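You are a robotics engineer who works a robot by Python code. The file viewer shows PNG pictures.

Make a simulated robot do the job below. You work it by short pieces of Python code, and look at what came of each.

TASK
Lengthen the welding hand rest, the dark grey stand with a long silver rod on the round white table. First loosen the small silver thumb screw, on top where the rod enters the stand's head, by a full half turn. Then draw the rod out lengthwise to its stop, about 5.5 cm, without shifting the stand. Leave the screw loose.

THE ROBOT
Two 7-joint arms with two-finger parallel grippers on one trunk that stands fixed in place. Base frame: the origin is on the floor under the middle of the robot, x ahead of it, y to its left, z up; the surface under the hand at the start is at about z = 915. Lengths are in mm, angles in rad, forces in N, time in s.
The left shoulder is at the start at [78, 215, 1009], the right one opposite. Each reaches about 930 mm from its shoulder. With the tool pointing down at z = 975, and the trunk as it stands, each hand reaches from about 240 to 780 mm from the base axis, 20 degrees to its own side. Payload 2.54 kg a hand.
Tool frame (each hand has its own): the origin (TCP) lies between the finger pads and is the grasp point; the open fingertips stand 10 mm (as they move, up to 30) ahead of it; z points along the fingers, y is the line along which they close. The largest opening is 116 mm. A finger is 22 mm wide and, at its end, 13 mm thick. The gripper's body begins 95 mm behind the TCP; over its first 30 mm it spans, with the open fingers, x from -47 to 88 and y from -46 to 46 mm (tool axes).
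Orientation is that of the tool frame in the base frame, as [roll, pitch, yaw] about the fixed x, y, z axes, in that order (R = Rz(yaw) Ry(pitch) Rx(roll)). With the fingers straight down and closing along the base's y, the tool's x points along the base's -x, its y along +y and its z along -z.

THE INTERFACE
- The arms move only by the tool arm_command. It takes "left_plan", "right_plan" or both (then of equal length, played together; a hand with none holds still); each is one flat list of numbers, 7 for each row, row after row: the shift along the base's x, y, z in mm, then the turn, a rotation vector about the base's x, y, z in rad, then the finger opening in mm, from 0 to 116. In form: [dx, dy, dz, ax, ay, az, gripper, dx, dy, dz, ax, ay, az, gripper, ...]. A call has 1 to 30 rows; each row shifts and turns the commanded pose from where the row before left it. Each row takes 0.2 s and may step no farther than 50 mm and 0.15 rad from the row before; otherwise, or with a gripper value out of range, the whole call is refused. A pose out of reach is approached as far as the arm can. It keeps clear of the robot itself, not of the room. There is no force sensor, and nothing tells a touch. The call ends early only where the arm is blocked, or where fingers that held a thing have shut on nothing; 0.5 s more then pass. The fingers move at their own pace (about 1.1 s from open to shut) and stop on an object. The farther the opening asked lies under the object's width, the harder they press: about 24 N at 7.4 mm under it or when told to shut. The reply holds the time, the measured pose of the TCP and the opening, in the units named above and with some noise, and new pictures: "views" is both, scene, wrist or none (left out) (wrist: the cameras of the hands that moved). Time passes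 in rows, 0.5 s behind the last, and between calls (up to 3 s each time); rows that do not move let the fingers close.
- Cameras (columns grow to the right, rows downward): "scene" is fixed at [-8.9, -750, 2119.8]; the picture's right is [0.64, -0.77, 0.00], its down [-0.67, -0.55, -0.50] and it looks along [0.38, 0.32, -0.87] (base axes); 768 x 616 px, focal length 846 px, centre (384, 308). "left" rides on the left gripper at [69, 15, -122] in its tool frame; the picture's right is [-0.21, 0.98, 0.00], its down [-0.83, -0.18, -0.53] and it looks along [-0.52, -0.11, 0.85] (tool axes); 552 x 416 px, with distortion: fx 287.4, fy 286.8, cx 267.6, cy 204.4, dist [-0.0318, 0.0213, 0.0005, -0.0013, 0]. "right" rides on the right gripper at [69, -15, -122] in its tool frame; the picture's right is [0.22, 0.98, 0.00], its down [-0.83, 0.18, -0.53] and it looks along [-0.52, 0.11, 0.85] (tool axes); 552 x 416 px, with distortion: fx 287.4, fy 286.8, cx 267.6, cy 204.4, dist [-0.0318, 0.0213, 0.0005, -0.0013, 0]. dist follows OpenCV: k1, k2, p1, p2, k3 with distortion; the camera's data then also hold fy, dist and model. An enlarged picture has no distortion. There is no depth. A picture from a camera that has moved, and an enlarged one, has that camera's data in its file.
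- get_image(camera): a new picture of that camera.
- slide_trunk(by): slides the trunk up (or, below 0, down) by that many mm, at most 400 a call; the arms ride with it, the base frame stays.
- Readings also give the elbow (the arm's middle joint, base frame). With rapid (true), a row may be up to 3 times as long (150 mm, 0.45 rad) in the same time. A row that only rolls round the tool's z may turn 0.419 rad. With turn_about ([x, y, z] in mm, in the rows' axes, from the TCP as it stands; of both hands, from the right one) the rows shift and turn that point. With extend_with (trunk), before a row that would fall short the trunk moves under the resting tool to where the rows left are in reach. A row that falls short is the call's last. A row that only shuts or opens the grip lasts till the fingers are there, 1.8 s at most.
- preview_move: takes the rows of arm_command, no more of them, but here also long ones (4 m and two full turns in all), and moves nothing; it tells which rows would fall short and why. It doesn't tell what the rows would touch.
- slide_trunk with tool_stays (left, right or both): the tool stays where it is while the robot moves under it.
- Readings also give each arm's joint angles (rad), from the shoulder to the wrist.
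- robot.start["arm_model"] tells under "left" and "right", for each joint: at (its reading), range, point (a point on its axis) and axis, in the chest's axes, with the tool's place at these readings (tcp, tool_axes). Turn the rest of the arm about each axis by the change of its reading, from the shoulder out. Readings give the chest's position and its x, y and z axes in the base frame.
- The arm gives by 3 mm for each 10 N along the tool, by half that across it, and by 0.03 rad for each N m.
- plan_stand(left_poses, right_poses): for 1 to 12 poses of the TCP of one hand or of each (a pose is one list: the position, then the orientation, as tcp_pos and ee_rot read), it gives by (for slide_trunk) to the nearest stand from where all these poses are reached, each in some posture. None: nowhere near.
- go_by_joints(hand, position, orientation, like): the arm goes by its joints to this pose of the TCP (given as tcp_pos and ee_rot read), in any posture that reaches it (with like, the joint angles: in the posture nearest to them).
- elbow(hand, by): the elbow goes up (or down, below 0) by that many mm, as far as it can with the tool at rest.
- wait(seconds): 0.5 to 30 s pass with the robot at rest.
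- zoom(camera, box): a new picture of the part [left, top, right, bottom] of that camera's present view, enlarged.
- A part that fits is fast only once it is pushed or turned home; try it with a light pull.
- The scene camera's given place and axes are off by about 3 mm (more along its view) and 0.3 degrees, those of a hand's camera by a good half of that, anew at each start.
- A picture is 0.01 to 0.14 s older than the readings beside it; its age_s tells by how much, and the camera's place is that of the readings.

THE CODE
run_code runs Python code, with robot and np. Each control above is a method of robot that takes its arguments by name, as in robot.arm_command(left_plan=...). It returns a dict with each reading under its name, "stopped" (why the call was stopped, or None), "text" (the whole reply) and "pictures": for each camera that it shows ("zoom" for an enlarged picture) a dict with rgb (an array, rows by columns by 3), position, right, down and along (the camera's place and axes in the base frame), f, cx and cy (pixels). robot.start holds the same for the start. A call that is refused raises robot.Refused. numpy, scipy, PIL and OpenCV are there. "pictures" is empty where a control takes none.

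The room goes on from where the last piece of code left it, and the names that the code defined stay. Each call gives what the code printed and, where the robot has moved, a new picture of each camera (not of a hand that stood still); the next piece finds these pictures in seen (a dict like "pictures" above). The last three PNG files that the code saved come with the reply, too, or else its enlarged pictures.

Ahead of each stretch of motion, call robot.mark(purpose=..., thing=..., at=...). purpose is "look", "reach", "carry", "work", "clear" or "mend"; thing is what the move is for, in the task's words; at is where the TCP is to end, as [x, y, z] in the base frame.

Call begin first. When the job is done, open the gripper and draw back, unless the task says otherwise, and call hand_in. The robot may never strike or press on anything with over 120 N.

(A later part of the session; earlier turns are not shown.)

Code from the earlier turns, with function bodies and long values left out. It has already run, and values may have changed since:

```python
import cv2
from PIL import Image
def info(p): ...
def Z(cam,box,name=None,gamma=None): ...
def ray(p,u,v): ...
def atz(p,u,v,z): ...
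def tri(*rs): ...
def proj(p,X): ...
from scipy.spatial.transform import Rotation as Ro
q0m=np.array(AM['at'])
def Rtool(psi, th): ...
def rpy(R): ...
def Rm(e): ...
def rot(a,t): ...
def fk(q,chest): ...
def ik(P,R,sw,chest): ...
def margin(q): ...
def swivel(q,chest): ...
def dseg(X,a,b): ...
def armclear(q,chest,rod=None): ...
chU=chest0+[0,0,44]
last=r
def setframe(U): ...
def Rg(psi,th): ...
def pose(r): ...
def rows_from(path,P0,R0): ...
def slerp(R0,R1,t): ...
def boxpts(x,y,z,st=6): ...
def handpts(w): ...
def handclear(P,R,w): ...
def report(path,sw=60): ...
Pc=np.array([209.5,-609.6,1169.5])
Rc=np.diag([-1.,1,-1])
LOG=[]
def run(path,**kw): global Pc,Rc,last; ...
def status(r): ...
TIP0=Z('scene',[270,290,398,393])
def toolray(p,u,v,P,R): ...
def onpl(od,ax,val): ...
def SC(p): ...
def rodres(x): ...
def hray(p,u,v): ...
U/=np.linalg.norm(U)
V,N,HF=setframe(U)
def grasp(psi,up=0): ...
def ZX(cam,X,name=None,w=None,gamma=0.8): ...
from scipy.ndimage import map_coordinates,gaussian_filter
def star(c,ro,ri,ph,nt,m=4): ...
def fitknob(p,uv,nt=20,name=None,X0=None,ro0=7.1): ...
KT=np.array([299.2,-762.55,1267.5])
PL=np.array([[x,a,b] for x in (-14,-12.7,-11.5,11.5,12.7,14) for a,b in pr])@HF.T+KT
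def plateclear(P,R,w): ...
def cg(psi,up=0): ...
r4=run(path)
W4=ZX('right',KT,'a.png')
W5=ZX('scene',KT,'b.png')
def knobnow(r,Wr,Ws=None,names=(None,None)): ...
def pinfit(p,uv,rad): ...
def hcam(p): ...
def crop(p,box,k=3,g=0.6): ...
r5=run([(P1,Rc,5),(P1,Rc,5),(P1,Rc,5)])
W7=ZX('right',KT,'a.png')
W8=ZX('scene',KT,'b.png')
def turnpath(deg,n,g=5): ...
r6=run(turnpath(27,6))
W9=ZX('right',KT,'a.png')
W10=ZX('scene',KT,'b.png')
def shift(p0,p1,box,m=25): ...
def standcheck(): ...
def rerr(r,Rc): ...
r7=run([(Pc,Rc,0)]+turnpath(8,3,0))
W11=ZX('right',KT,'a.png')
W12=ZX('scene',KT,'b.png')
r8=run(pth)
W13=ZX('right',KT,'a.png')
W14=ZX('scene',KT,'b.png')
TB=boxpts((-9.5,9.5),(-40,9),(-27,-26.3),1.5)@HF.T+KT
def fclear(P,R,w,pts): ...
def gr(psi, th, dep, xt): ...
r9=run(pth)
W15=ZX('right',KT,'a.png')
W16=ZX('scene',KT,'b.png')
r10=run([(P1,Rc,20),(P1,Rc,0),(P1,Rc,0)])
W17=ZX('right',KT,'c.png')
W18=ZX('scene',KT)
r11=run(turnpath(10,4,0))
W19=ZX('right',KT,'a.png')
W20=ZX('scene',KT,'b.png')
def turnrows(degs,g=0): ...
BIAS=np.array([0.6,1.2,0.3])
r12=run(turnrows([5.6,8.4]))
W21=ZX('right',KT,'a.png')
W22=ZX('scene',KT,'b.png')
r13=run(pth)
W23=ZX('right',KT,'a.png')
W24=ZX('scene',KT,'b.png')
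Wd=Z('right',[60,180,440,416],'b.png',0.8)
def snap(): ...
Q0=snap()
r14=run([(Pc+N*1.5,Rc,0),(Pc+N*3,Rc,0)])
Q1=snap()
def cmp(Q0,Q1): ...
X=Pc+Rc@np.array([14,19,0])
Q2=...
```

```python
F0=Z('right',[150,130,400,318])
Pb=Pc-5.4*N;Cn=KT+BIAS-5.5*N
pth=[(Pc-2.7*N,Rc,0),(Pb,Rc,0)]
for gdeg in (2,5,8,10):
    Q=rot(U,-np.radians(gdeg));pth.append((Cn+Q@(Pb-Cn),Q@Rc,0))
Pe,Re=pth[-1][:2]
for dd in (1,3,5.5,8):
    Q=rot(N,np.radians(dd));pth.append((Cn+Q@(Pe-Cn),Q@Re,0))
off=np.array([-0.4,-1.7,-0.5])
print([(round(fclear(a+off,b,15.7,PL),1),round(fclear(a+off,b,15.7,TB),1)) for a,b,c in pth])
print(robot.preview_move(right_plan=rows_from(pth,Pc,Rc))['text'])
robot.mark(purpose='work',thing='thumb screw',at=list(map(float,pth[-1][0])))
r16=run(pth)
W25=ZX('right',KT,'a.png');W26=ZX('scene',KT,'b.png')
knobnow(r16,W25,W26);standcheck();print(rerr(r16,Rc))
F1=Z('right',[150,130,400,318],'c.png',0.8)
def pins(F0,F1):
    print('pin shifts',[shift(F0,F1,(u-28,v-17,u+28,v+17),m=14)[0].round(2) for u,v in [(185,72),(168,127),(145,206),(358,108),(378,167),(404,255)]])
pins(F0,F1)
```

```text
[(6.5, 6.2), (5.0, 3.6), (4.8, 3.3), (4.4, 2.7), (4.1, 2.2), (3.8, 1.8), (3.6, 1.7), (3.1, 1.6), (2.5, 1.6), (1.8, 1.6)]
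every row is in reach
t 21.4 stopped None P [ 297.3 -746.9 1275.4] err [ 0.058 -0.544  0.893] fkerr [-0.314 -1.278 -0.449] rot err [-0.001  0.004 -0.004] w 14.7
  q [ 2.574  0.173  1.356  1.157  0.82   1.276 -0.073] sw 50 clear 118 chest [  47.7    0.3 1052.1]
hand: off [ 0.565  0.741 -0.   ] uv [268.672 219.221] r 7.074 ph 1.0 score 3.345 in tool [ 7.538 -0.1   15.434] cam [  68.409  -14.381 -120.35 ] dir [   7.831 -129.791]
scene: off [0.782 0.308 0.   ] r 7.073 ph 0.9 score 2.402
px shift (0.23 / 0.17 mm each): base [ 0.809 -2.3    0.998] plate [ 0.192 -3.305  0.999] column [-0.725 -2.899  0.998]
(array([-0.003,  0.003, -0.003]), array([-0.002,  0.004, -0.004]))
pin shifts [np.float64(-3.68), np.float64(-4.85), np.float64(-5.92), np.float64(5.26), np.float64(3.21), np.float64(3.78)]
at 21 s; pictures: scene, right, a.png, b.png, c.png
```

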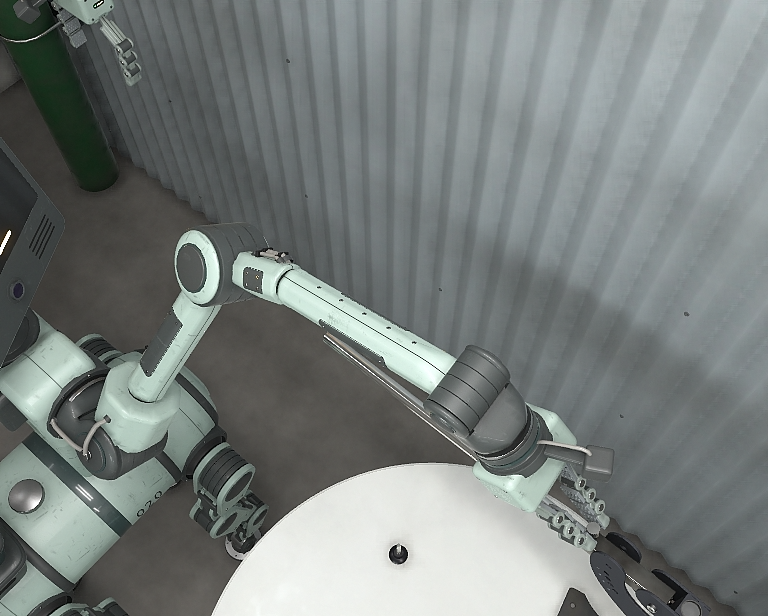

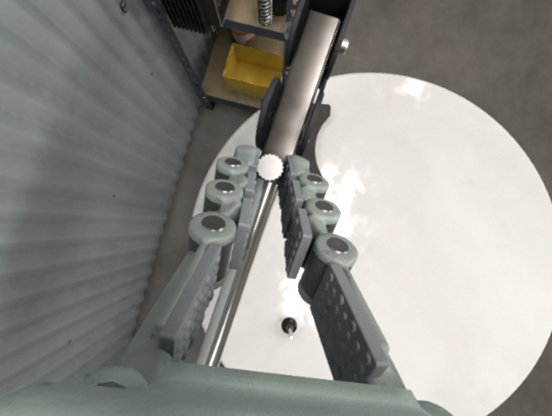

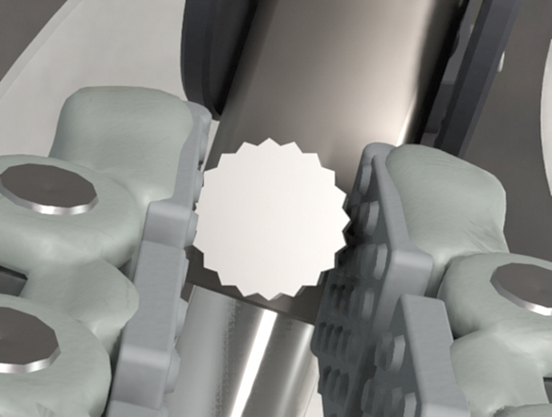

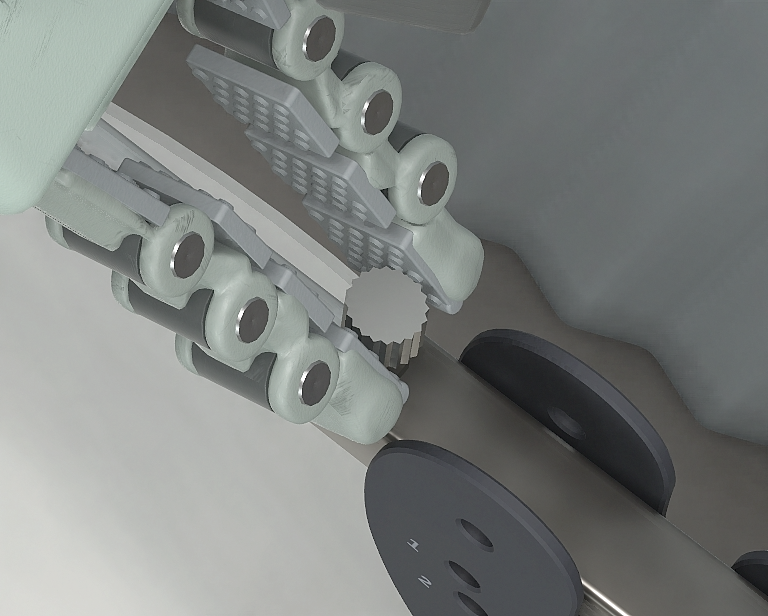

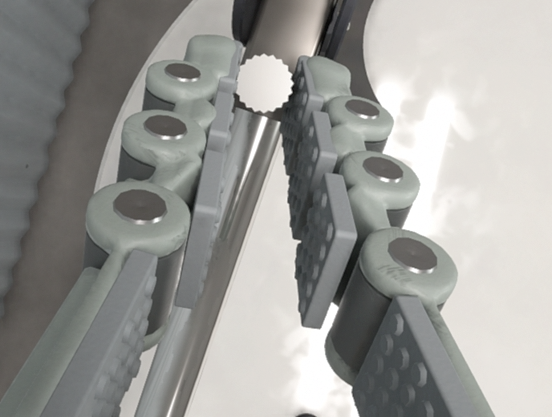

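```python
M0=np.stack([hcam(W7)[k] for k in ('right','down','along')],1);M0=Ro.from_matrix(M0).as_matrix()
seq=[('r4',r4,W4,W5),('r5 shut',r5,W7,W8),('+27/1.2',r6,W9,W10),('+8/.6',r7,W11,W12),('-8/.6',r8,W13,W14),('open',r9,W15,W16),('shut',r10,W17,W18),('+10/.8',r11,W19,W20),('+14/.4',r12,W21,W22),('-10/.6',r13,W23,W24),('+8/.8',r16,W25,W26)]
def phase(p,c,mask=None):
    g=gaussian_filter(p['rgb'].astype(float).mean(2),0.6);a=np.radians(np.arange(0,360,0.5))
    v=0
    for rr in (6.4,6.55,6.7,6.85):
        q=proj(p,c+rr*(np.cos(a)[:,None]*V+np.sin(a)[:,None]*U));v=v+map_coordinates(g,[q[:,1],q[:,0]],order=3)
    zc=(v-gaussian_filter(v,24,mode='wrap'))*np.exp(20j*a);zc=zc.reshape(20,-1).sum(1);zc=np.where(zc.real<0,-zc,zc)
    an=np.degrees(np.angle(zc))/20;w=np.abs(zc);o=np.argsort(an);med=an[o][np.searchsorted(np.cumsum(w[o]),w.sum()/2)]
    ok=abs(an-med)<0.6
    return (an[ok]*w[ok]).sum()/w[ok].sum()
for nm,r_,Wh,Ws in seq:
    Rs=[Ro.from_matrix(np.stack([Wh[k] for k in ('right','down','along')],1)@M0.T),Ro.from_matrix(pose(r_)[1]),Ro.from_matrix(fk(np.array(r_['right_joint angles']),chU)[1])]
    Rmean=Ro.concatenate(Rs).mean().as_matrix();M=Rmean@M0;p=dict(Wh);p.update(right=M[:,0],down=M[:,1],along=M[:,2])
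    f=fitknob(Wh,proj(Wh,KT)[0]);o,d=ray(p,*f['uv']);c=o+d*((KT-o)@N)/(d@N)
    fs=fitknob(SC(Ws),proj(SC(Ws),KT)[0])
    Rcmd=[b for a,b,c_ in LOG if c_ is r_][0]
    print('%-8s hand %.2f scene %.2f'%(nm,phase(p,c),phase(SC(Ws),fs['c'])),'rot err tool (mrad)',1000*Rcmd.T@Ro.from_matrix(Rmean@Rcmd.T).as_rotvec())
```

```text
r4       hand 0.27 scene 0.02 rot err tool (mrad) [ 0.561 -0.718 -4.144]
r5 shut  hand 0.19 scene 0.26 rot err tool (mrad) [-0.01 -0.52 -4.13]
+27/1.2  hand 0.45 scene 0.55 rot err tool (mrad) [0.164 2.27  5.666]
+8/.6    hand 0.66 scene 0.49 rot err tool (mrad) [4.347 1.093 2.467]
-8/.6    hand 0.25 scene 0.59 rot err tool (mrad) [ 0.819  2.469 -4.138]
open     hand 0.52 scene 0.40 rot err tool (mrad) [-0.627 -1.317 -5.25 ]
shut     hand 0.41 scene 0.65 rot err tool (mrad) [-0.961 -1.778 -5.165]
+10/.8   hand 0.55 scene 0.15 rot err tool (mrad) [1.541 2.65  0.052]
+14/.4   hand 0.82 scene 0.80 rot err tool (mrad) [ 0.253 -2.646 -0.985]
-10/.6   hand 0.59 scene 0.67 rot err tool (mrad) [ 1.737 -4.762 -6.733]
+8/.8    hand 1.02 scene 0.96 rot err tool (mrad) [-4.127  2.973  0.849]
at 21 s; pictures: none, as the robot has not moved
```

```python
KT0=KT.copy();dK=0.6*V+0.3*U;KT=KT+dK;PL=PL+dK;TB=TB+dK
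print([(ps,round(fclear(*gr(ps,21,13.5,2.5),14,PL),1),round(np.linalg.norm(gr(ps,21,13.5,2.5)[0]-235*Rg(ps,21)[:,2]-chU-[30,-215,0]))) for ps in (50,60,70,80,100,110,120,130)])
Pg,Rg_=gr(72,21,13.5,2.5);BIAS=np.array([1.1,0.7,0.3])
robot.mark(purpose='mend',thing='thumb screw',at=list(map(float,Pg)))
def swing(P1,R1,n,g,lift=2,pv=np.array([0,0,24.])):
    out=[];a=Pc+Rc@pv;b=P1+R1@pv
    for i in range(1,n+1):
        t=i/n;t=0.5*t+0.5*(3*t*t-2*t**3);R=slerp(Rc,R1,t);out.append((a+(b-a)*t+N*lift*np.sin(np.pi*t)-R@pv,R,g))
    return out
pth=[(Pc,Rc,21)]+swing(Pg+BIAS,Rg_,6,21)
print([round(fclear(a-BIAS,b,21,PL),1) for a,b,c in pth])
r17=run(pth)
W27=ZX('right',KT,'a.png');W28=ZX('scene',KT,'b.png')
knobnow(r17,W27,W28);standcheck()
def inhand(W):
    f=fitknob(W,proj(W,KT)[0]);want=Rc.T@(KT+BIAS-Pc)
    k=onpl(ray(hcam(W),*f['uv']),2,want[2]-1.2);print('in hand',k,'wanted',want);return k
k=inhand(W27)
```

```text
[(50, -0.0, 680), (60, 1.0, 666), (70, 3.4, 654), (80, 5.9, 643), (100, 5.9, 629), (110, 3.4, 626), (120, 1.0, 626), (130, -0.0, 629)]
[2.8, 4.3, 6.3, 7.7, 6.5, 5.0, 3.9]
t 23.6 stopped None P [ 306.1 -748.7 1277.5] err [-0.086 -1.613 -1.582] fkerr [-1.208 -1.31  -1.163] rot err [-0.001  0.    -0.001] w 20.8
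  q [2.419 0.33  1.223 0.796 0.728 1.581 0.478] sw 69 clear 74 chest [  47.6    0.3 1052.1]
hand: off [ 0.125  0.535 -0.   ] uv [277.324 219.529] r 7.129 ph 1.0 score 3.276 in tool [ 7.121  1.242 16.111] cam [  69.57   -14.541 -123.292] dir [  12.86  -133.157]
scene: off [0.16  0.058 0.   ] r 7.101 ph 0.8 score 1.915
px shift (0.23 / 0.17 mm each): base [ 0.273 -2.568  0.998] plate [ 0.135 -3.266  0.999] column [-0.67  -3.198  0.998]
in hand [ 7.496  0.523 16.497] wanted [ 7.338  0.    17.697]
at 24 s; pictures: scene, right, a.png, b.png
```

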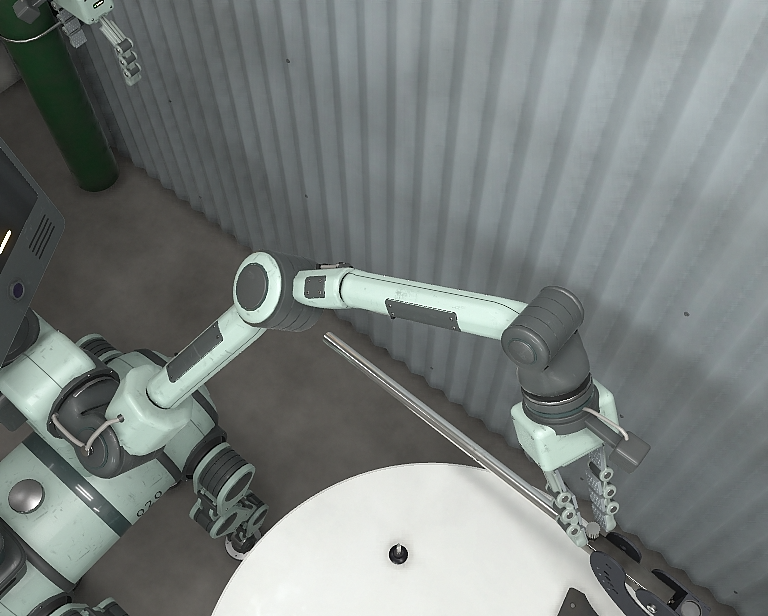

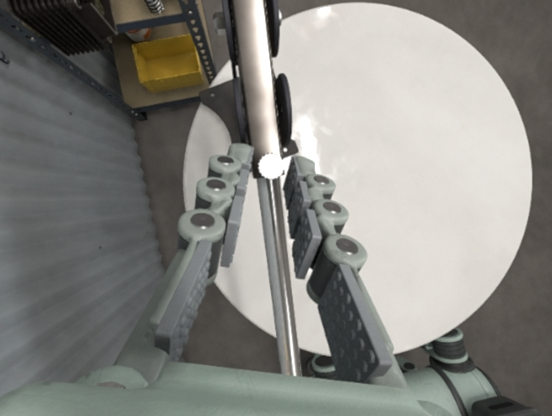

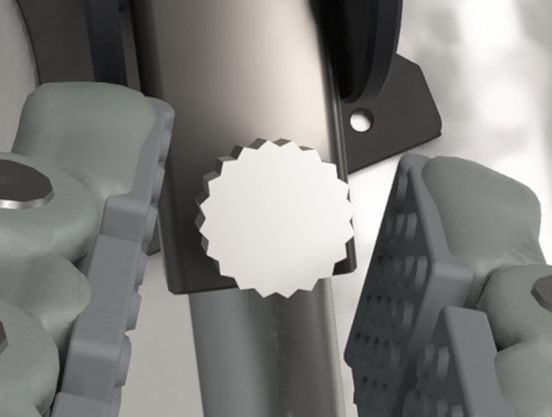

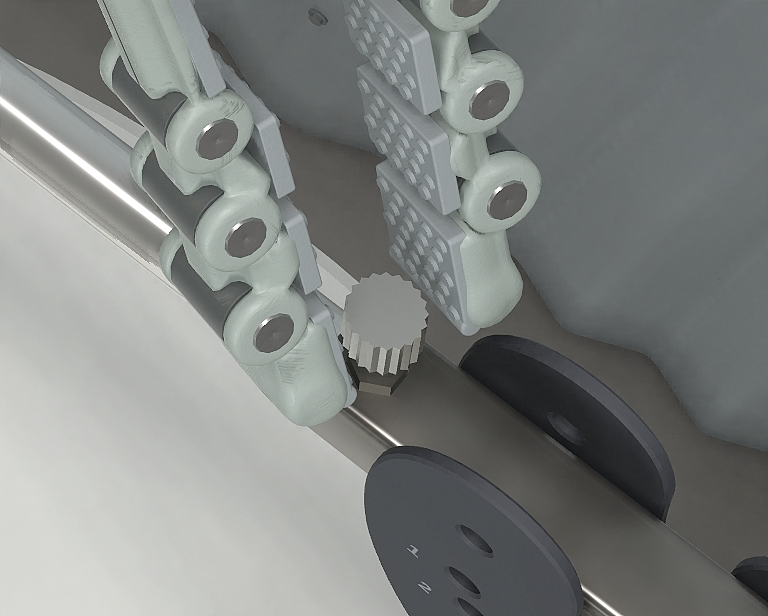

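```python
def twist(degs,g=0,pre=0,rapid=True,piv=None):
    global Pc,Rc,last
    C_=(KT+BIAS-6*N) if piv is None else piv;rows=[0,0,0,0,0,0,g]*pre
    for dd in degs: rows+=[0,0,0]+list(map(float,N*np.radians(dd)))+[g]
    Q=rot(N,np.radians(sum(degs)));P1=C_+Q@(Pc-C_)
    robot.mark(purpose='work',thing='thumb screw',at=list(map(float,P1)))
    kw=dict(rapid=True) if rapid else {}
    r=robot.arm_command(right_plan=rows,turn_about=list(map(float,C_-Pc)),**kw)
    Pc,Rc=P1,Q@Rc;last=r;LOG.append((Pc,Rc,r));status(r);return r
BIAS=np.array([0.9,1.1,0.3])
r18=twist([20,25],pre=3)
W29=ZX('right',KT,'a.png');W30=ZX('scene',KT,'b.png')
knobnow(r18,W29,W30);standcheck();print(rerr(r18,Rc));k=inhand(W29)
```

```text
t 25.5 stopped None P [ 296.1 -748.8 1279.5] err [-0.21  -2.001  0.322] fkerr [-0.787 -1.391 -0.223] rot err [-0.004 -0.007  0.003] w 13.5
  q [ 2.621  0.246  1.4    0.997  0.707  1.401 -0.356] sw 46 clear 127 chest [  47.1    0.3 1052.9]
hand: off [-0.425  0.019  0.   ] uv [282.802 219.063] r 7.157 ph 1.8 score 3.312 in tool [ 5.511  1.047 17.487] cam [  68.674  -15.175 -122.228] dir [  12.685 -129.887]
scene: off [-0.685  0.2    0.   ] r 7.079 ph 1.6 score 1.491
px shift (0.23 / 0.17 mm each): base [-2.314 -1.583  0.998] plate [-1.943 -1.183  0.999] column [-1.976 -3.617  0.998]
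(array([-0.002, -0.005,  0.001]), array([-0.004, -0.007,  0.002]))
in hand [ 7.041  0.597 16.328] wanted [ 7.096  0.336 17.528]
at 25 s; pictures: scene, right, a.png, b.png
```

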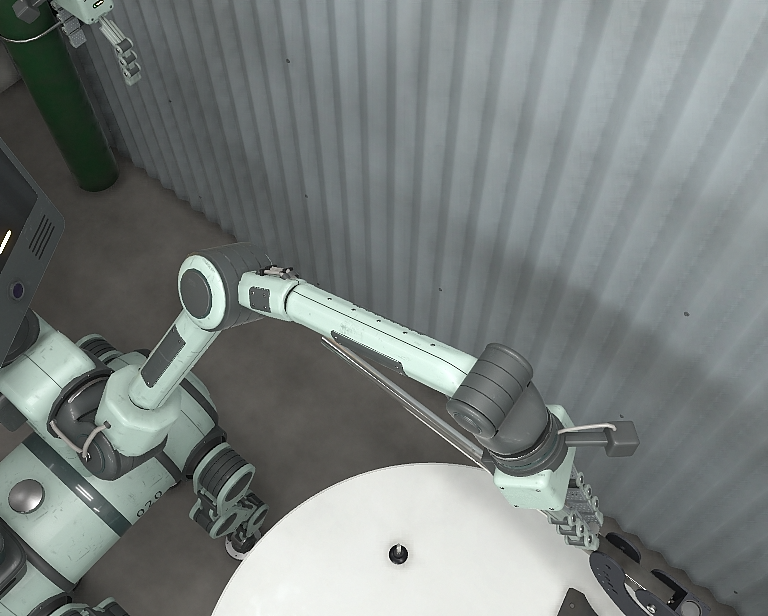

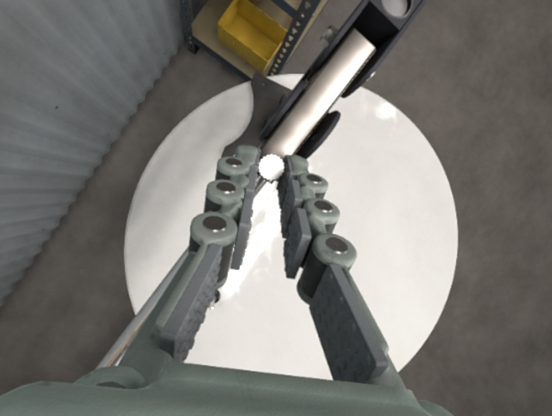

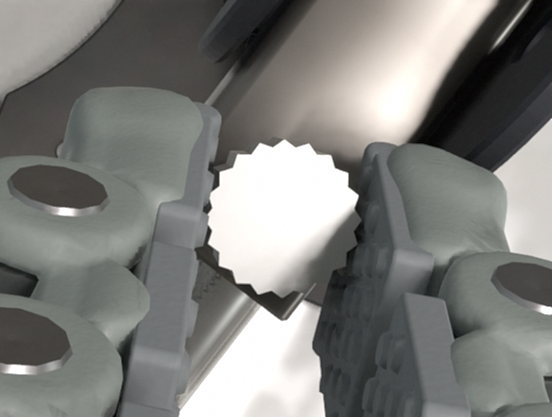

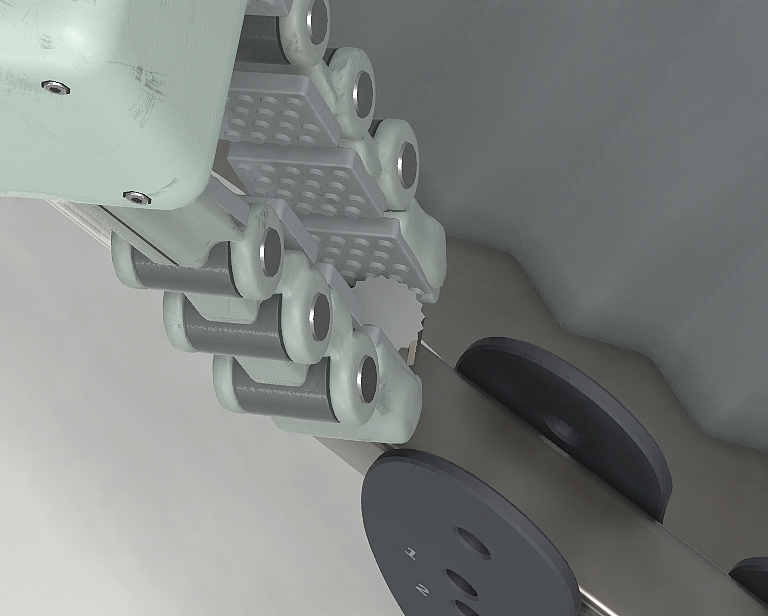

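```python
def jac(q,X,ch=chU):
    p,R,pts,axs=fk(q,ch);return np.vstack([np.cross(axs,X-pts).T/1000,axs.T])
ch=np.array([48,0,1052.3])
for a,b,c in LOG[11:16]:
    q=np.array(c['right_joint angles']);qc=min(ik(a,b,swivel(np.array(r13['right_joint angles']),ch),ch),key=lambda k:np.abs(k-q).sum())
    print(c['time'],1000*(q-qc),c['chest position'],np.array(c['chest axes'])[2])
q=np.array(r13['right_joint angles']);J=jac(q,KT-10*N);print('tau',J[:3].T@(-17*N))
print('null',np.linalg.svd(J)[2][-1])
qn=np.array([2.412,0.744,1.719,1.524,0.946,2.011,2.264]);pn=fk(qn,chU)[0];print(pn)
for ks in ([1200,1200,600,600,200,200,35],[800,800,800,800,300,300,35]):
    for qq,X in ((qn,pn),(q0m,fk(q0m,chU)[0]),(q,KT)):
        J=jac(qq,X);print((J[:3]@np.diag(1/np.array(ks))@J[:3].T*1e4).round(1).tolist())
tp=Z('scene',[270,290,398,393],'a.png');print(shift(TIP0,tp,(295,270,345,345)))
```

```text
17.6 [  1.087   8.711  -2.584 -10.201   4.327   6.548  -5.757] [47.7, -0.7, 1052.3] [ 0.    -0.001  1.   ]
18.2 [-0.831  8.794 -2.559 -4.544  7.077  4.061 -6.11 ] [48.5, -0.5, 1051.5] [ 0.    -0.001  1.   ]
18.7 [-0.405  8.001 -1.753 -2.23   8.166  4.049 -7.461] [48.9, -1.0, 1051.5] [ 0.001 -0.002  1.   ]
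19.2 [-1.984 10.194 -2.95  -4.886  7.249  8.026 -3.818] [48.8, -1.1, 1052.5] [ 0.001 -0.002  1.   ]
21.4 [ 117.094  -34.166  168.536   -1.75  -209.534 -103.831   80.752] [47.7, 0.3, 1052.1] [ 0. -0.  1.]
tau [-3.649  8.072  4.769  5.246  0.185  1.891  0.004]
null [ 0.34  -0.098  0.548  0.    -0.667 -0.243  0.266]
[ 253.879 -561.942  935.137]
[[3.7, -0.3, 1.1], [-0.3, 2.4, 0.7], [1.1, 0.7, 3.1]]
[[4.6, 0.2, 0.1], [0.2, 3.3, -0.0], [0.1, -0.0, 2.4]]
[[8.0, 0.9, 0.4], [0.9, 2.8, -0.7], [0.4, -0.7, 6.1]]
[[3.1, -0.1, 1.3], [-0.1, 1.7, 0.5], [1.3, 0.5, 2.7]]
[[3.9, 0.5, 0.4], [0.5, 2.4, 0.3], [0.4, 0.3, 2.3]]
[[6.8, 1.3, 1.0], [1.3, 2.5, 0.4], [1.0, 0.4, 5.9]]
[-9.829  6.012  0.919]
at 25 s; pictures: a.png
```

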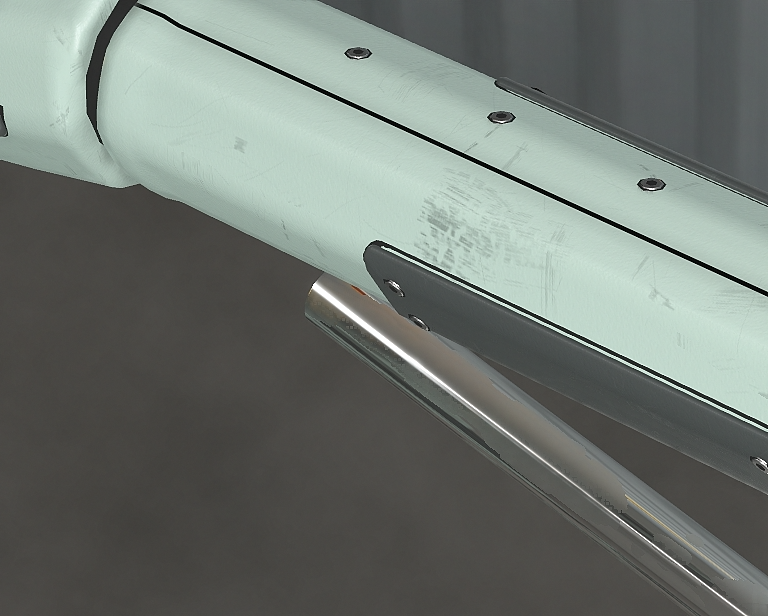

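```python
dK=-0.75*V+0.15*U;KT=KT+dK;PL=PL+dK;TB=TB+dK
CP=np.array([-10.0,0,28.5])
def top(psi,th,up=0):
    R=Rg(psi,th);return KT-R@CP+up*N,R
for th in (22,25,28,31,35):
    print(th,[(ps,round(np.linalg.norm(top(ps,th,4)[0]-235*Rg(ps,th)[:,2]-chU-[30,-215,0]))) for ps in (45,50,55,60,70,90,120,150,160,170,180)])
print(onpl(ray(hcam(Wd),75,367),0,14),onpl(ray(hcam(Wd),225,129),0,14),onpl(ray(hcam(Wd),398,160),0,14))
```

```text
22 [(45, 697), (50, 691), (55, 685), (60, 679), (70, 668), (90, 651), (120, 643), (150, 658), (160, 667), (170, 678), (180, 690)]
25 [(45, 693), (50, 685), (55, 678), (60, 671), (70, 658), (90, 639), (120, 629), (150, 647), (160, 658), (170, 670), (180, 684)]
28 [(45, 688), (50, 679), (55, 671), (60, 663), (70, 649), (90, 627), (120, 616), (150, 636), (160, 648), (170, 662), (180, 678)]
31 [(45, 683), (50, 674), (55, 665), (60, 656), (70, 640), (90, 614), (120, 602), (150, 625), (160, 639), (170, 655), (180, 673)]
35 [(45, 677), (50, 666), (55, 656), (60, 646), (70, 627), (90, 598), (120, 584), (150, 610), (160, 626), (170, 644), (180, 665)]
[ 14.    -29.201 -97.761] [ 14.    -19.647 -48.988] [ 14.     19.728 -49.34 ]
at 25 s; pictures: none, as the robot has not moved
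```

```python
CP=np.array([-10.0,0,27.8]);TH=27;PS0=60;BIAS=np.array([0.9,1.1,0.3])
P1,R1=top(PS0,TH,6);P1=P1+BIAS
robot.mark(purpose='mend',thing='thumb screw',at=list(map(float,P1)))
a=Pc+Rc@CP;b=P1+R1@CP;dn=(b-a)@N;dh=b-a-dn*N
pth=[(Pc,Rc,21)]
for tv,th_,tr,g in [(0.25,0,0.06,21),(0.65,0.1,0.19,21),(1.0,0.3,0.33,21),(1.15,0.5,0.47,21),(1.15,0.7,0.61,0),(1.1,0.85,0.75,0),(1.05,0.95,0.89,0),(1,1,1,0)]:
    R=slerp(Rc,R1,tr);pth.append((a+tv*dn*N+th_*dh-R@CP,R,g))
print([round(fclear(a_-BIAS,b_,21,PL),1) for a_,b_,c in pth])
r19=run(pth)
W31=ZX('right',KT,'a.png');W32=ZX('scene',KT,'b.png')
standcheck();print(fitknob(SC(W32),proj(SC(W32),KT)[0]),fitknob(W31,proj(W31,KT)[0]))
print(proj(hcam(W31),[CP-[0,-0.6,1.2]]),proj(SC(W32),[Pc-BIAS+Rc@CP,KT]))
```

```text
[0.7, 5.8, 13.8, 20.8, 23.6, 21.9, 19.4, 16.9, 14.9]
t 28.1 stopped None P [ 301.4 -752.1 1301.4] err [-1.216 -0.596 -0.427] fkerr [-1.281 -0.857  0.417] rot err [-0.002  0.002 -0.002] w 0.0
  q [2.389 0.379 1.136 0.656 0.702 1.639 0.71 ] sw 77 clear 61 chest [  47.1    0.1 1052.9]
px shift (0.23 / 0.17 mm each): base [-2.398 -1.556  0.998] plate [-1.99  -1.127  0.999] column [-1.997 -3.602  0.997]
{'c': array([ 299.212, -762.596, 1267.508]), 'uv': array([390.946, 309.27 ]), 'r': np.float64(6.847), 'ph': np.float64(9.5), 'score': np.float64(0.92)} {'c': array([ 298.703, -761.298, 1267.273]), 'uv': array([284.526, 220.26 ]), 'r': np.float64(6.923), 'ph': np.float64(6.9), 'score': np.float64(0.82)}
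[[284.946 222.966]] [[390.144 293.982]
 [387.916 308.11 ]]
at 28 s; pictures: scene, right, a.png, b.png
```

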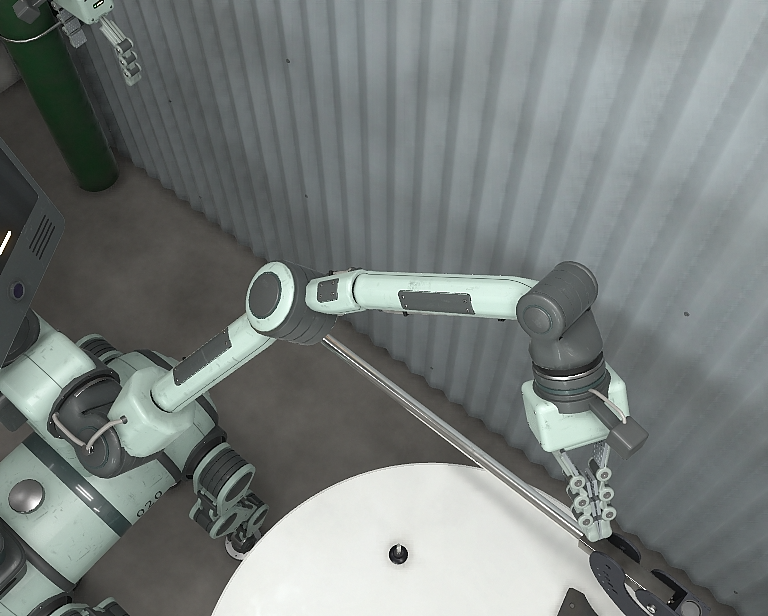

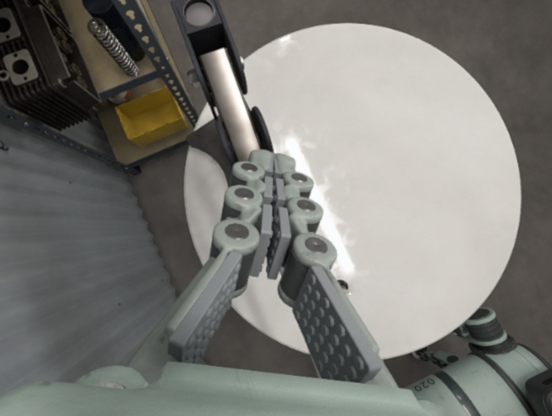

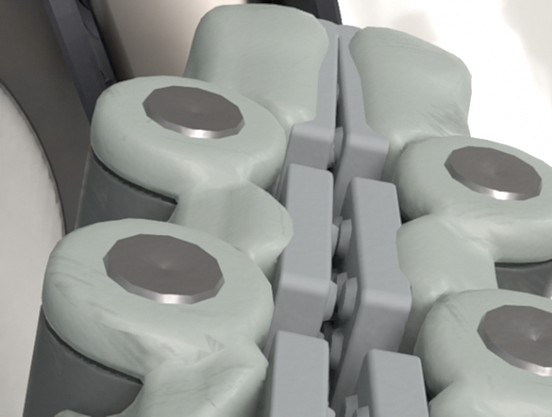

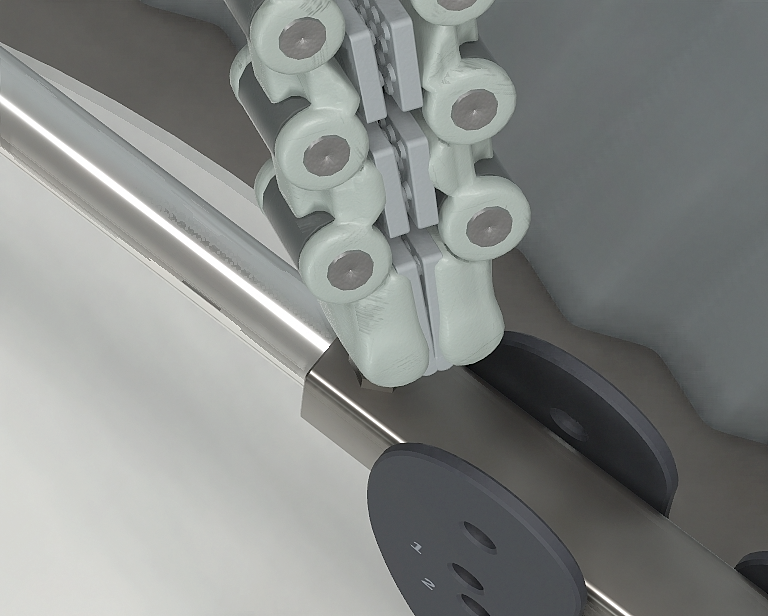

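```python
r20=run([(Pc-N*1,Rc,8),(Pc-N*2,Rc,8),(Pc-N*3,Rc,8)])
W33=ZX('right',KT,'a.png');W34=ZX('scene',KT,'b.png')
standcheck()
print(proj(hcam(W33),[CP-[0,-0.6,0.4]]),proj(W33,KT),proj(SC(W34),[Pc-BIAS+Rc@CP,KT]),info(W33))
```

```text
t 28.9 stopped None P [ 302.2 -753.  1298.8] err [-0.371 -0.945 -0.079] fkerr [ 0.104 -0.788  0.151] rot err [-0.002  0.002 -0.002] w 8.0
  q [2.382 0.377 1.14  0.665 0.703 1.634 0.709] sw 77 clear 60 chest [  47.     0.2 1052.9]
px shift (0.23 / 0.17 mm each): base [-2.399 -1.558  0.998] plate [-1.988 -1.127  0.999] column [-1.998 -3.609  0.997]
[[273.102 224.852]] [[277.093 212.831]] [[389.027 301.065]
 [387.916 308.11 ]] {'position': array([ 314.3, -739.9, 1439.7]), 'right': array([-0.911,  0.411,  0.036]), 'down': array([ 0.408,  0.91 , -0.079]), 'along': array([-0.065, -0.057, -0.996]), 'f': 1721.9, 'cx': 291.3, 'cy': 340.3, 'age_s': 0.043}
at 29 s; pictures: scene, right, a.png, b.png
```

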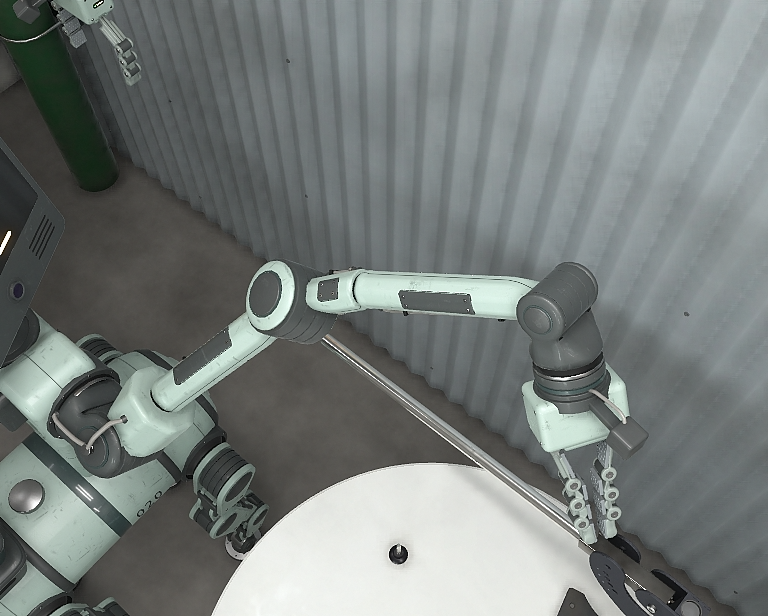

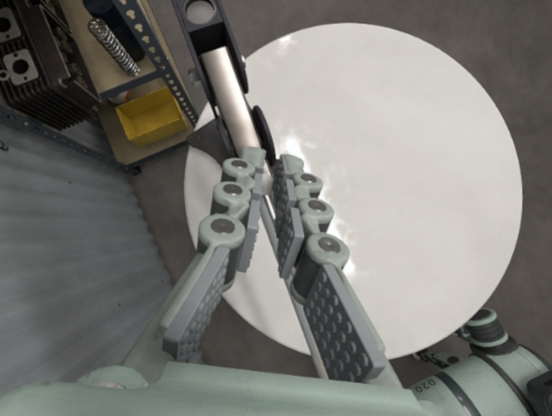

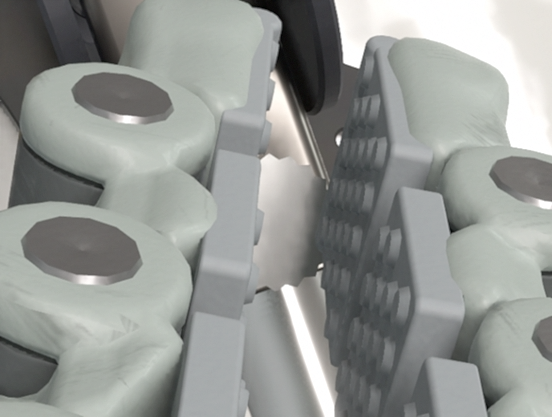

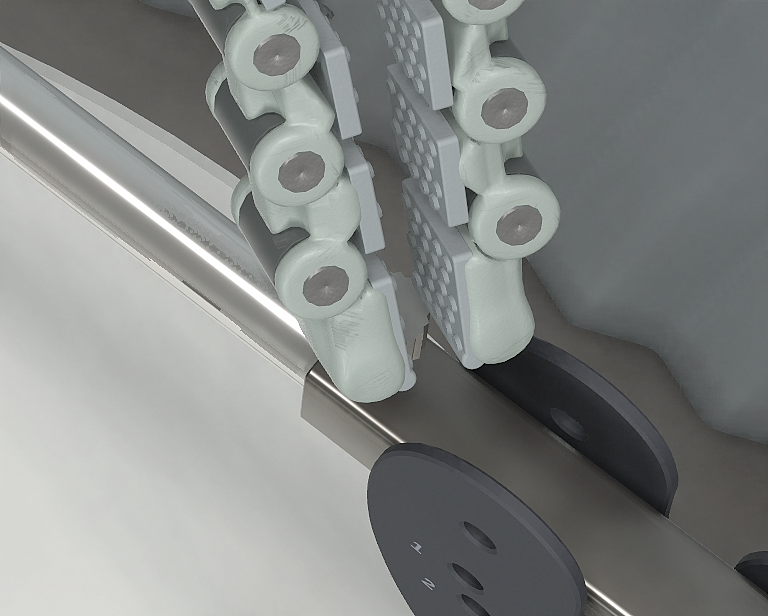

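```python
im=crop(W33,(230,130,370,310),6,0.8)
Image.fromarray(im).save('a.png')
h=hcam(W33)
for nm,uv,x in [('R+',(368,39),11),('R-',(321,245),-11),('L+',(281,16),11),('pinL',(122,96),14)]: print(nm,onpl(ray(h,*uv),0,x))
print('shut seam',onpl(ray(hcam(W31),338,28),0,11))
for zz in (29.5,30.5,31.5): print(onpl(ray(h,270,221),2,zz))
Image.fromarray(crop(W34,(370,250,480,400),7,0.7)).save('b.png')
```

```text
R+ [11.     4.973 26.788]
R- [-11.      5.58   26.829]
L+ [11.    -3.197 28.004]
pinL [ 14.    -15.901  -2.264]
shut seam [11.     1.019 26.002]
[-10.87    0.391  29.5  ]
[-11.4     0.492  30.5  ]
[-11.93    0.594  31.5  ]
at 29 s; pictures: a.png, b.png
```

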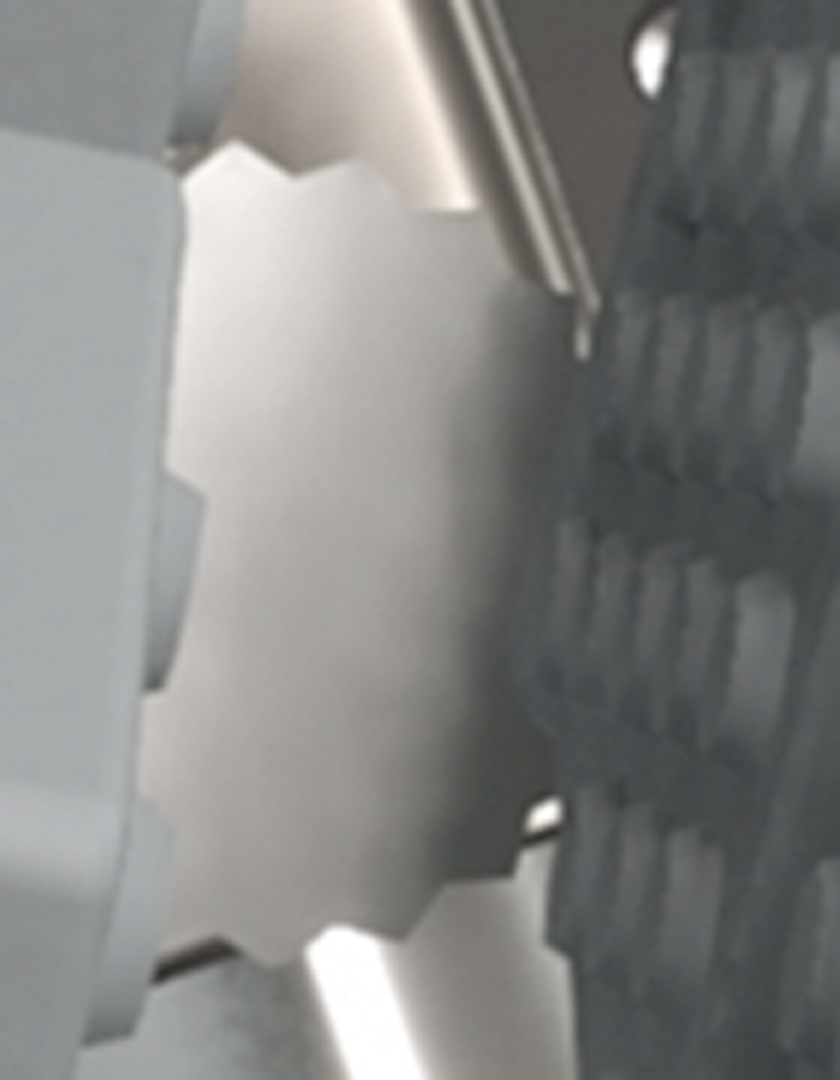

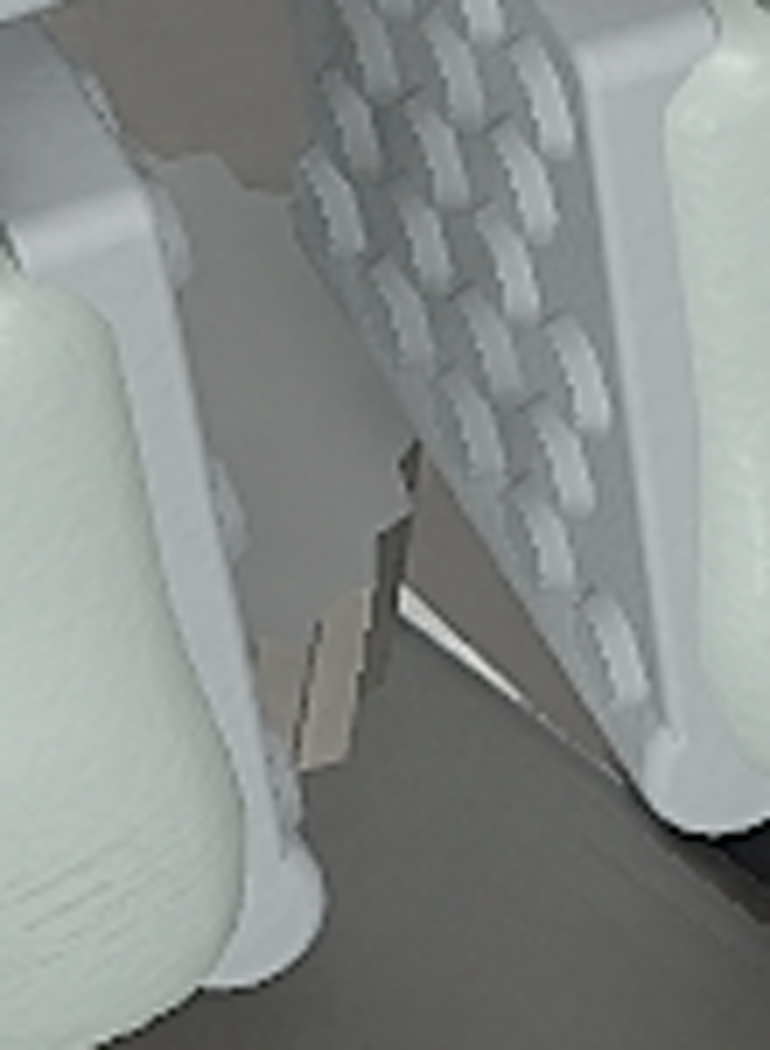

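```python
robot.mark(purpose='work',thing='thumb screw',at=list(map(float,Pc-10*N)))
G0=Z('right',[219,148,311,217])
P1=Pc-10*N+Rc@np.array([0,-0.25,0])
r21=run([(Pc+(P1-Pc)*t,Rc,8) for t in (0.25,0.5,0.75,1)])
G1=Z('right',[219,148,311,217],'a.png',0.8);W36=ZX('scene',KT,'b.png')
standcheck();print(rerr(r21,Rc),r21['chest axes'])
Image.fromarray(np.hstack([crop(G0,(230,130,370,310),4,0.8),crop(G1,(230,130,370,310),4,0.8)])).save('c.png')
```

```text
t 30.1 stopped None P [ 302.4 -753.  1291.1] err [-0.228  1.035  2.026] fkerr [-0.462 -0.671  2.562] rot err [-0.008  0.001 -0.002] w 8.0
  q [2.365 0.363 1.145 0.712 0.71  1.604 0.698] sw 77 clear 57 chest [  46.7    0.8 1052.2]
px shift (0.23 / 0.17 mm each): base [-2.401 -1.553  0.998] plate [-1.995 -1.121  0.999] column [-2.006 -3.621  0.997]
(array([-0.008,  0.001, -0.002]), array([-0.008,  0.001, -0.002])) [[1.0, 0.0, 0.0004], [0.0, 1.0, -0.001], [-0.0004, 0.001, 1.0]]
at 30 s; pictures: scene, right, a.png, b.png, c.png
```

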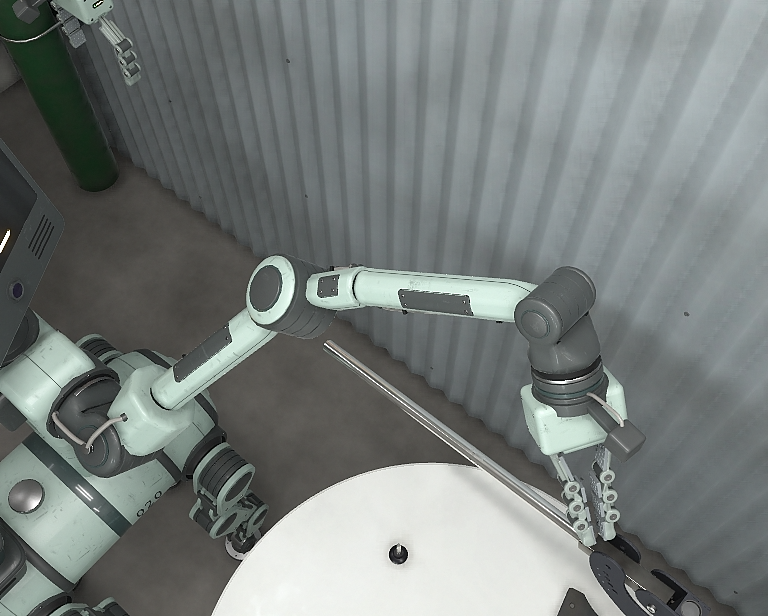

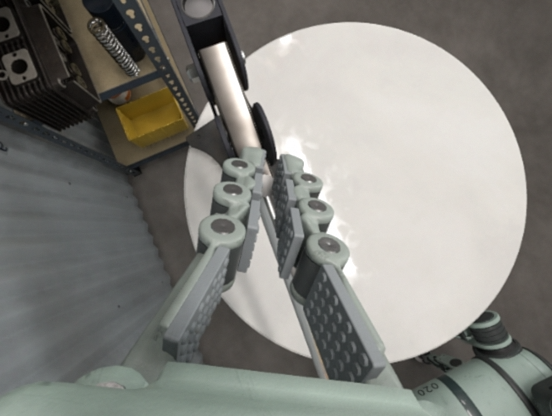

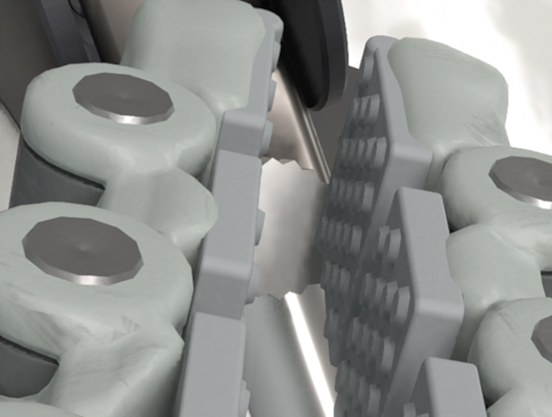

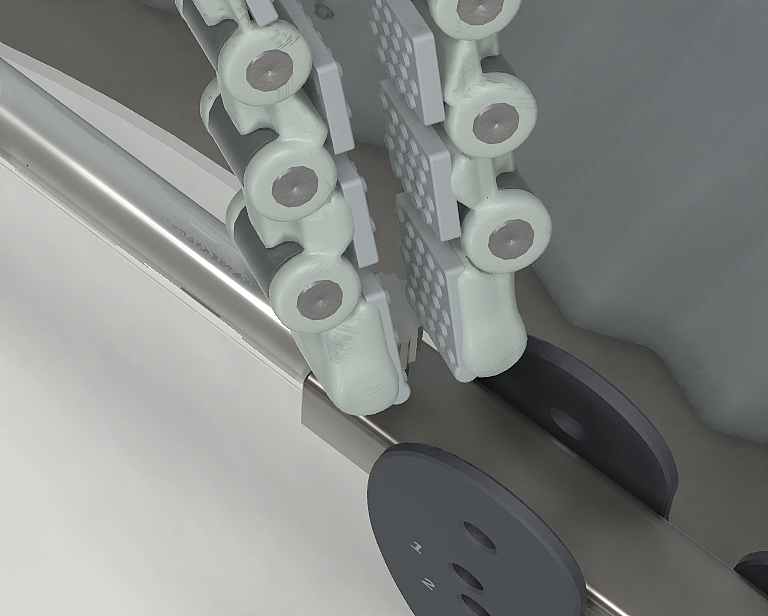

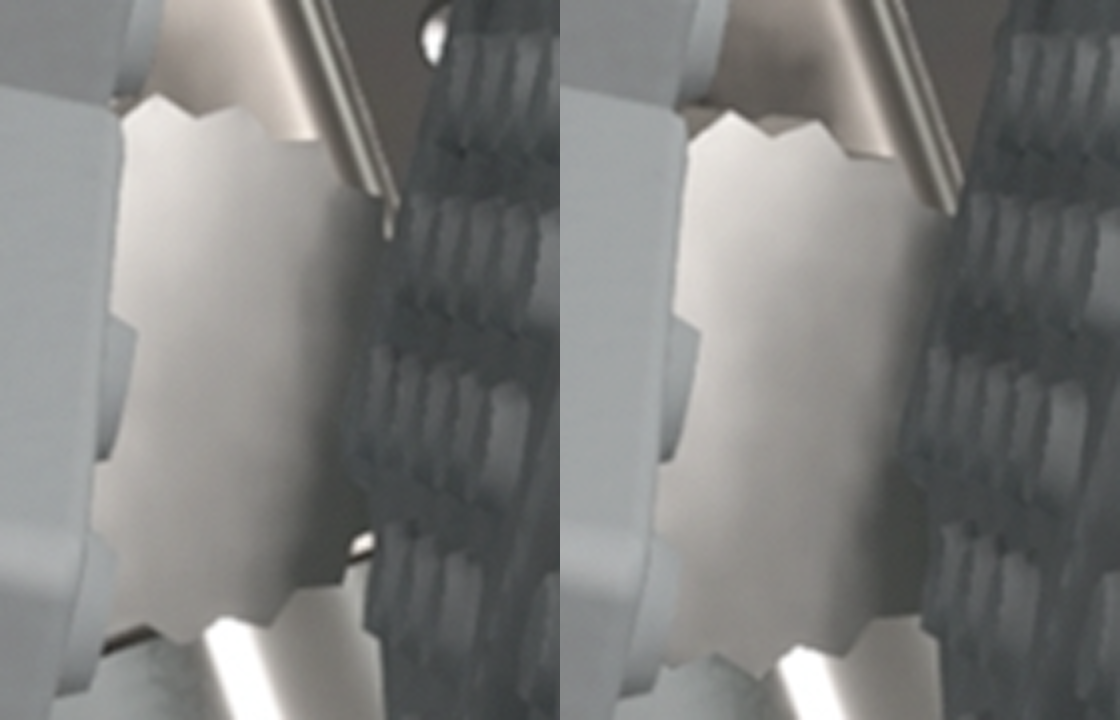

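```python
def ecc(a,b,box):
    l,t,r,bt=box;A_=a[t:bt,l:r].astype(np.float32);B_=b[t:bt,l:r].astype(np.float32)
    def gm(x):
        x=cv2.GaussianBlur(np.log(x.mean(2)+5),(0,0),0.9);gy,gx=np.gradient(x);return np.sqrt(np.hypot(gx,gy)).astype(np.float32)
    try: return cv2.findTransformECC(gm(A_),gm(B_),np.eye(2,3,dtype=np.float32),cv2.MOTION_TRANSLATION,(3,100,1e-6),None,1)[1][:,2]
    except Exception as e: return np.array([np.nan,np.nan])
PB=[(218,152,248,174),(208,176,242,202),(190,208,238,246),(300,172,330,194),(305,196,341,222),(311,230,359,270)]
ref=r5['pictures']['right']['rgb']
for nm,r_ in [('CCW',r6),('CCW',r7),('CW',r8),('shut',r10),('CCW',r11),('CCW',r12),('CW',r13),('pull',r14),('CCWfast',r18)]:
    if 'right' not in r_['pictures']: continue
    if nm=='shut': ref=r_['pictures']['right']['rgb']
    print(nm,np.array([ecc(ref,r_['pictures']['right']['rgb'],b)[0] for b in PB]))
print('pull',ecc(Q0[1]['rgb'],Q2[1]['rgb'],(0,140,140,230)),ecc(Q0[1]['rgb'],Q2[1]['rgb'],(0,280,120,380)),ecc(Q0[1]['rgb'],Q2[1]['rgb'],(430,230,552,320)))
print('CCW->CW',ecc(W21['rgb'][6:,:-12],W23['rgb'][:-6,12:],(0,130,130,220)),ecc(W21['rgb'][6:,:-12],W23['rgb'][:-6,12:],(0,270,110,370)),ecc(W21['rgb'][6:,:-12],W23['rgb'][:-6,12:],(420,220,540,310)),W21['cx'],W23['cx'],W21['cy'],W23['cy'])
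tp2=Z('scene',[270,290,398,393],'a.png');print(shift(tp,tp2,(290,285,335,350),m=70))
HD=Z('scene',[590,513,718,616],'b.png',0.7)
HH=Z('right',[150,0,310,160],'c.png',0.7)
```

```text
Traceback (most recent call last):
  File "code56", line 8, in <module>
    ref=r5['pictures']['right']['rgb']
        ~~~~~~~~~~~~~~^^^^^^^^^
KeyError: 'right'
at 30 s; pictures: none, as the robot has not moved
```

```python
def norm(p):
    s_=1720/p['f'];M=np.float32([[s_,0,260-s_*p['cx']],[0,s_,400-s_*p['cy']]]);return cv2.warpAffine(p['rgb'],M,(552,416),flags=cv2.INTER_CUBIC,borderMode=cv2.BORDER_REPLICATE)
PB=[(70,50,200,110),(30,125,140,200),(30,260,130,360),(385,120,490,180),(430,215,520,300)]
ref=norm(W7)
for nm,p in [('CCW',W9),('CCW',W11),('CW',W13),('shut',W17),('CCW',W19),('CCW',W21),('CW',W23),('pull3',Q1[1]),('pull5',Q2[1]),('CCWfast',W29)]:
    if nm=='shut': ref=norm(p)
    print('%-8s'%nm,np.array([ecc(ref,norm(p),b)[0] for b in PB]))
tp2=Z('scene',[270,290,398,393],'a.png');print(shift(tp,tp2,(290,285,335,350),m=70))
HD=Z('scene',[590,513,718,616],'b.png',0.7)
HH=Z('right',[150,0,330,135],'c.png',0.7)
```

```text
CCW      [-1.087 -1.313 -1.307  1.115  1.323]
CCW      [-0.679 -0.598 -0.454  0.401  0.561]
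CW       [-1.484 -1.551 -1.567  1.345  1.568]
shut     [ 0. -0. -0.  0.  0.]
CCW      [ 1.787  1.775  2.159 -1.395 -1.594]
CCW      [ 1.33   1.059  1.247 -0.588 -0.599]
CW       [ 2.215  2.066  2.521 -1.613 -1.779]
pull3    [ 2.741  2.7    3.295 -2.202 -2.448]
pull5    [ 2.677  2.671  3.299 -2.216 -2.494]
CCWfast  [-1.922 -2.372 -2.636  1.918  2.31 ]
[13.984 35.959  0.986]
at 30 s; pictures: a.png, b.png, c.png
```

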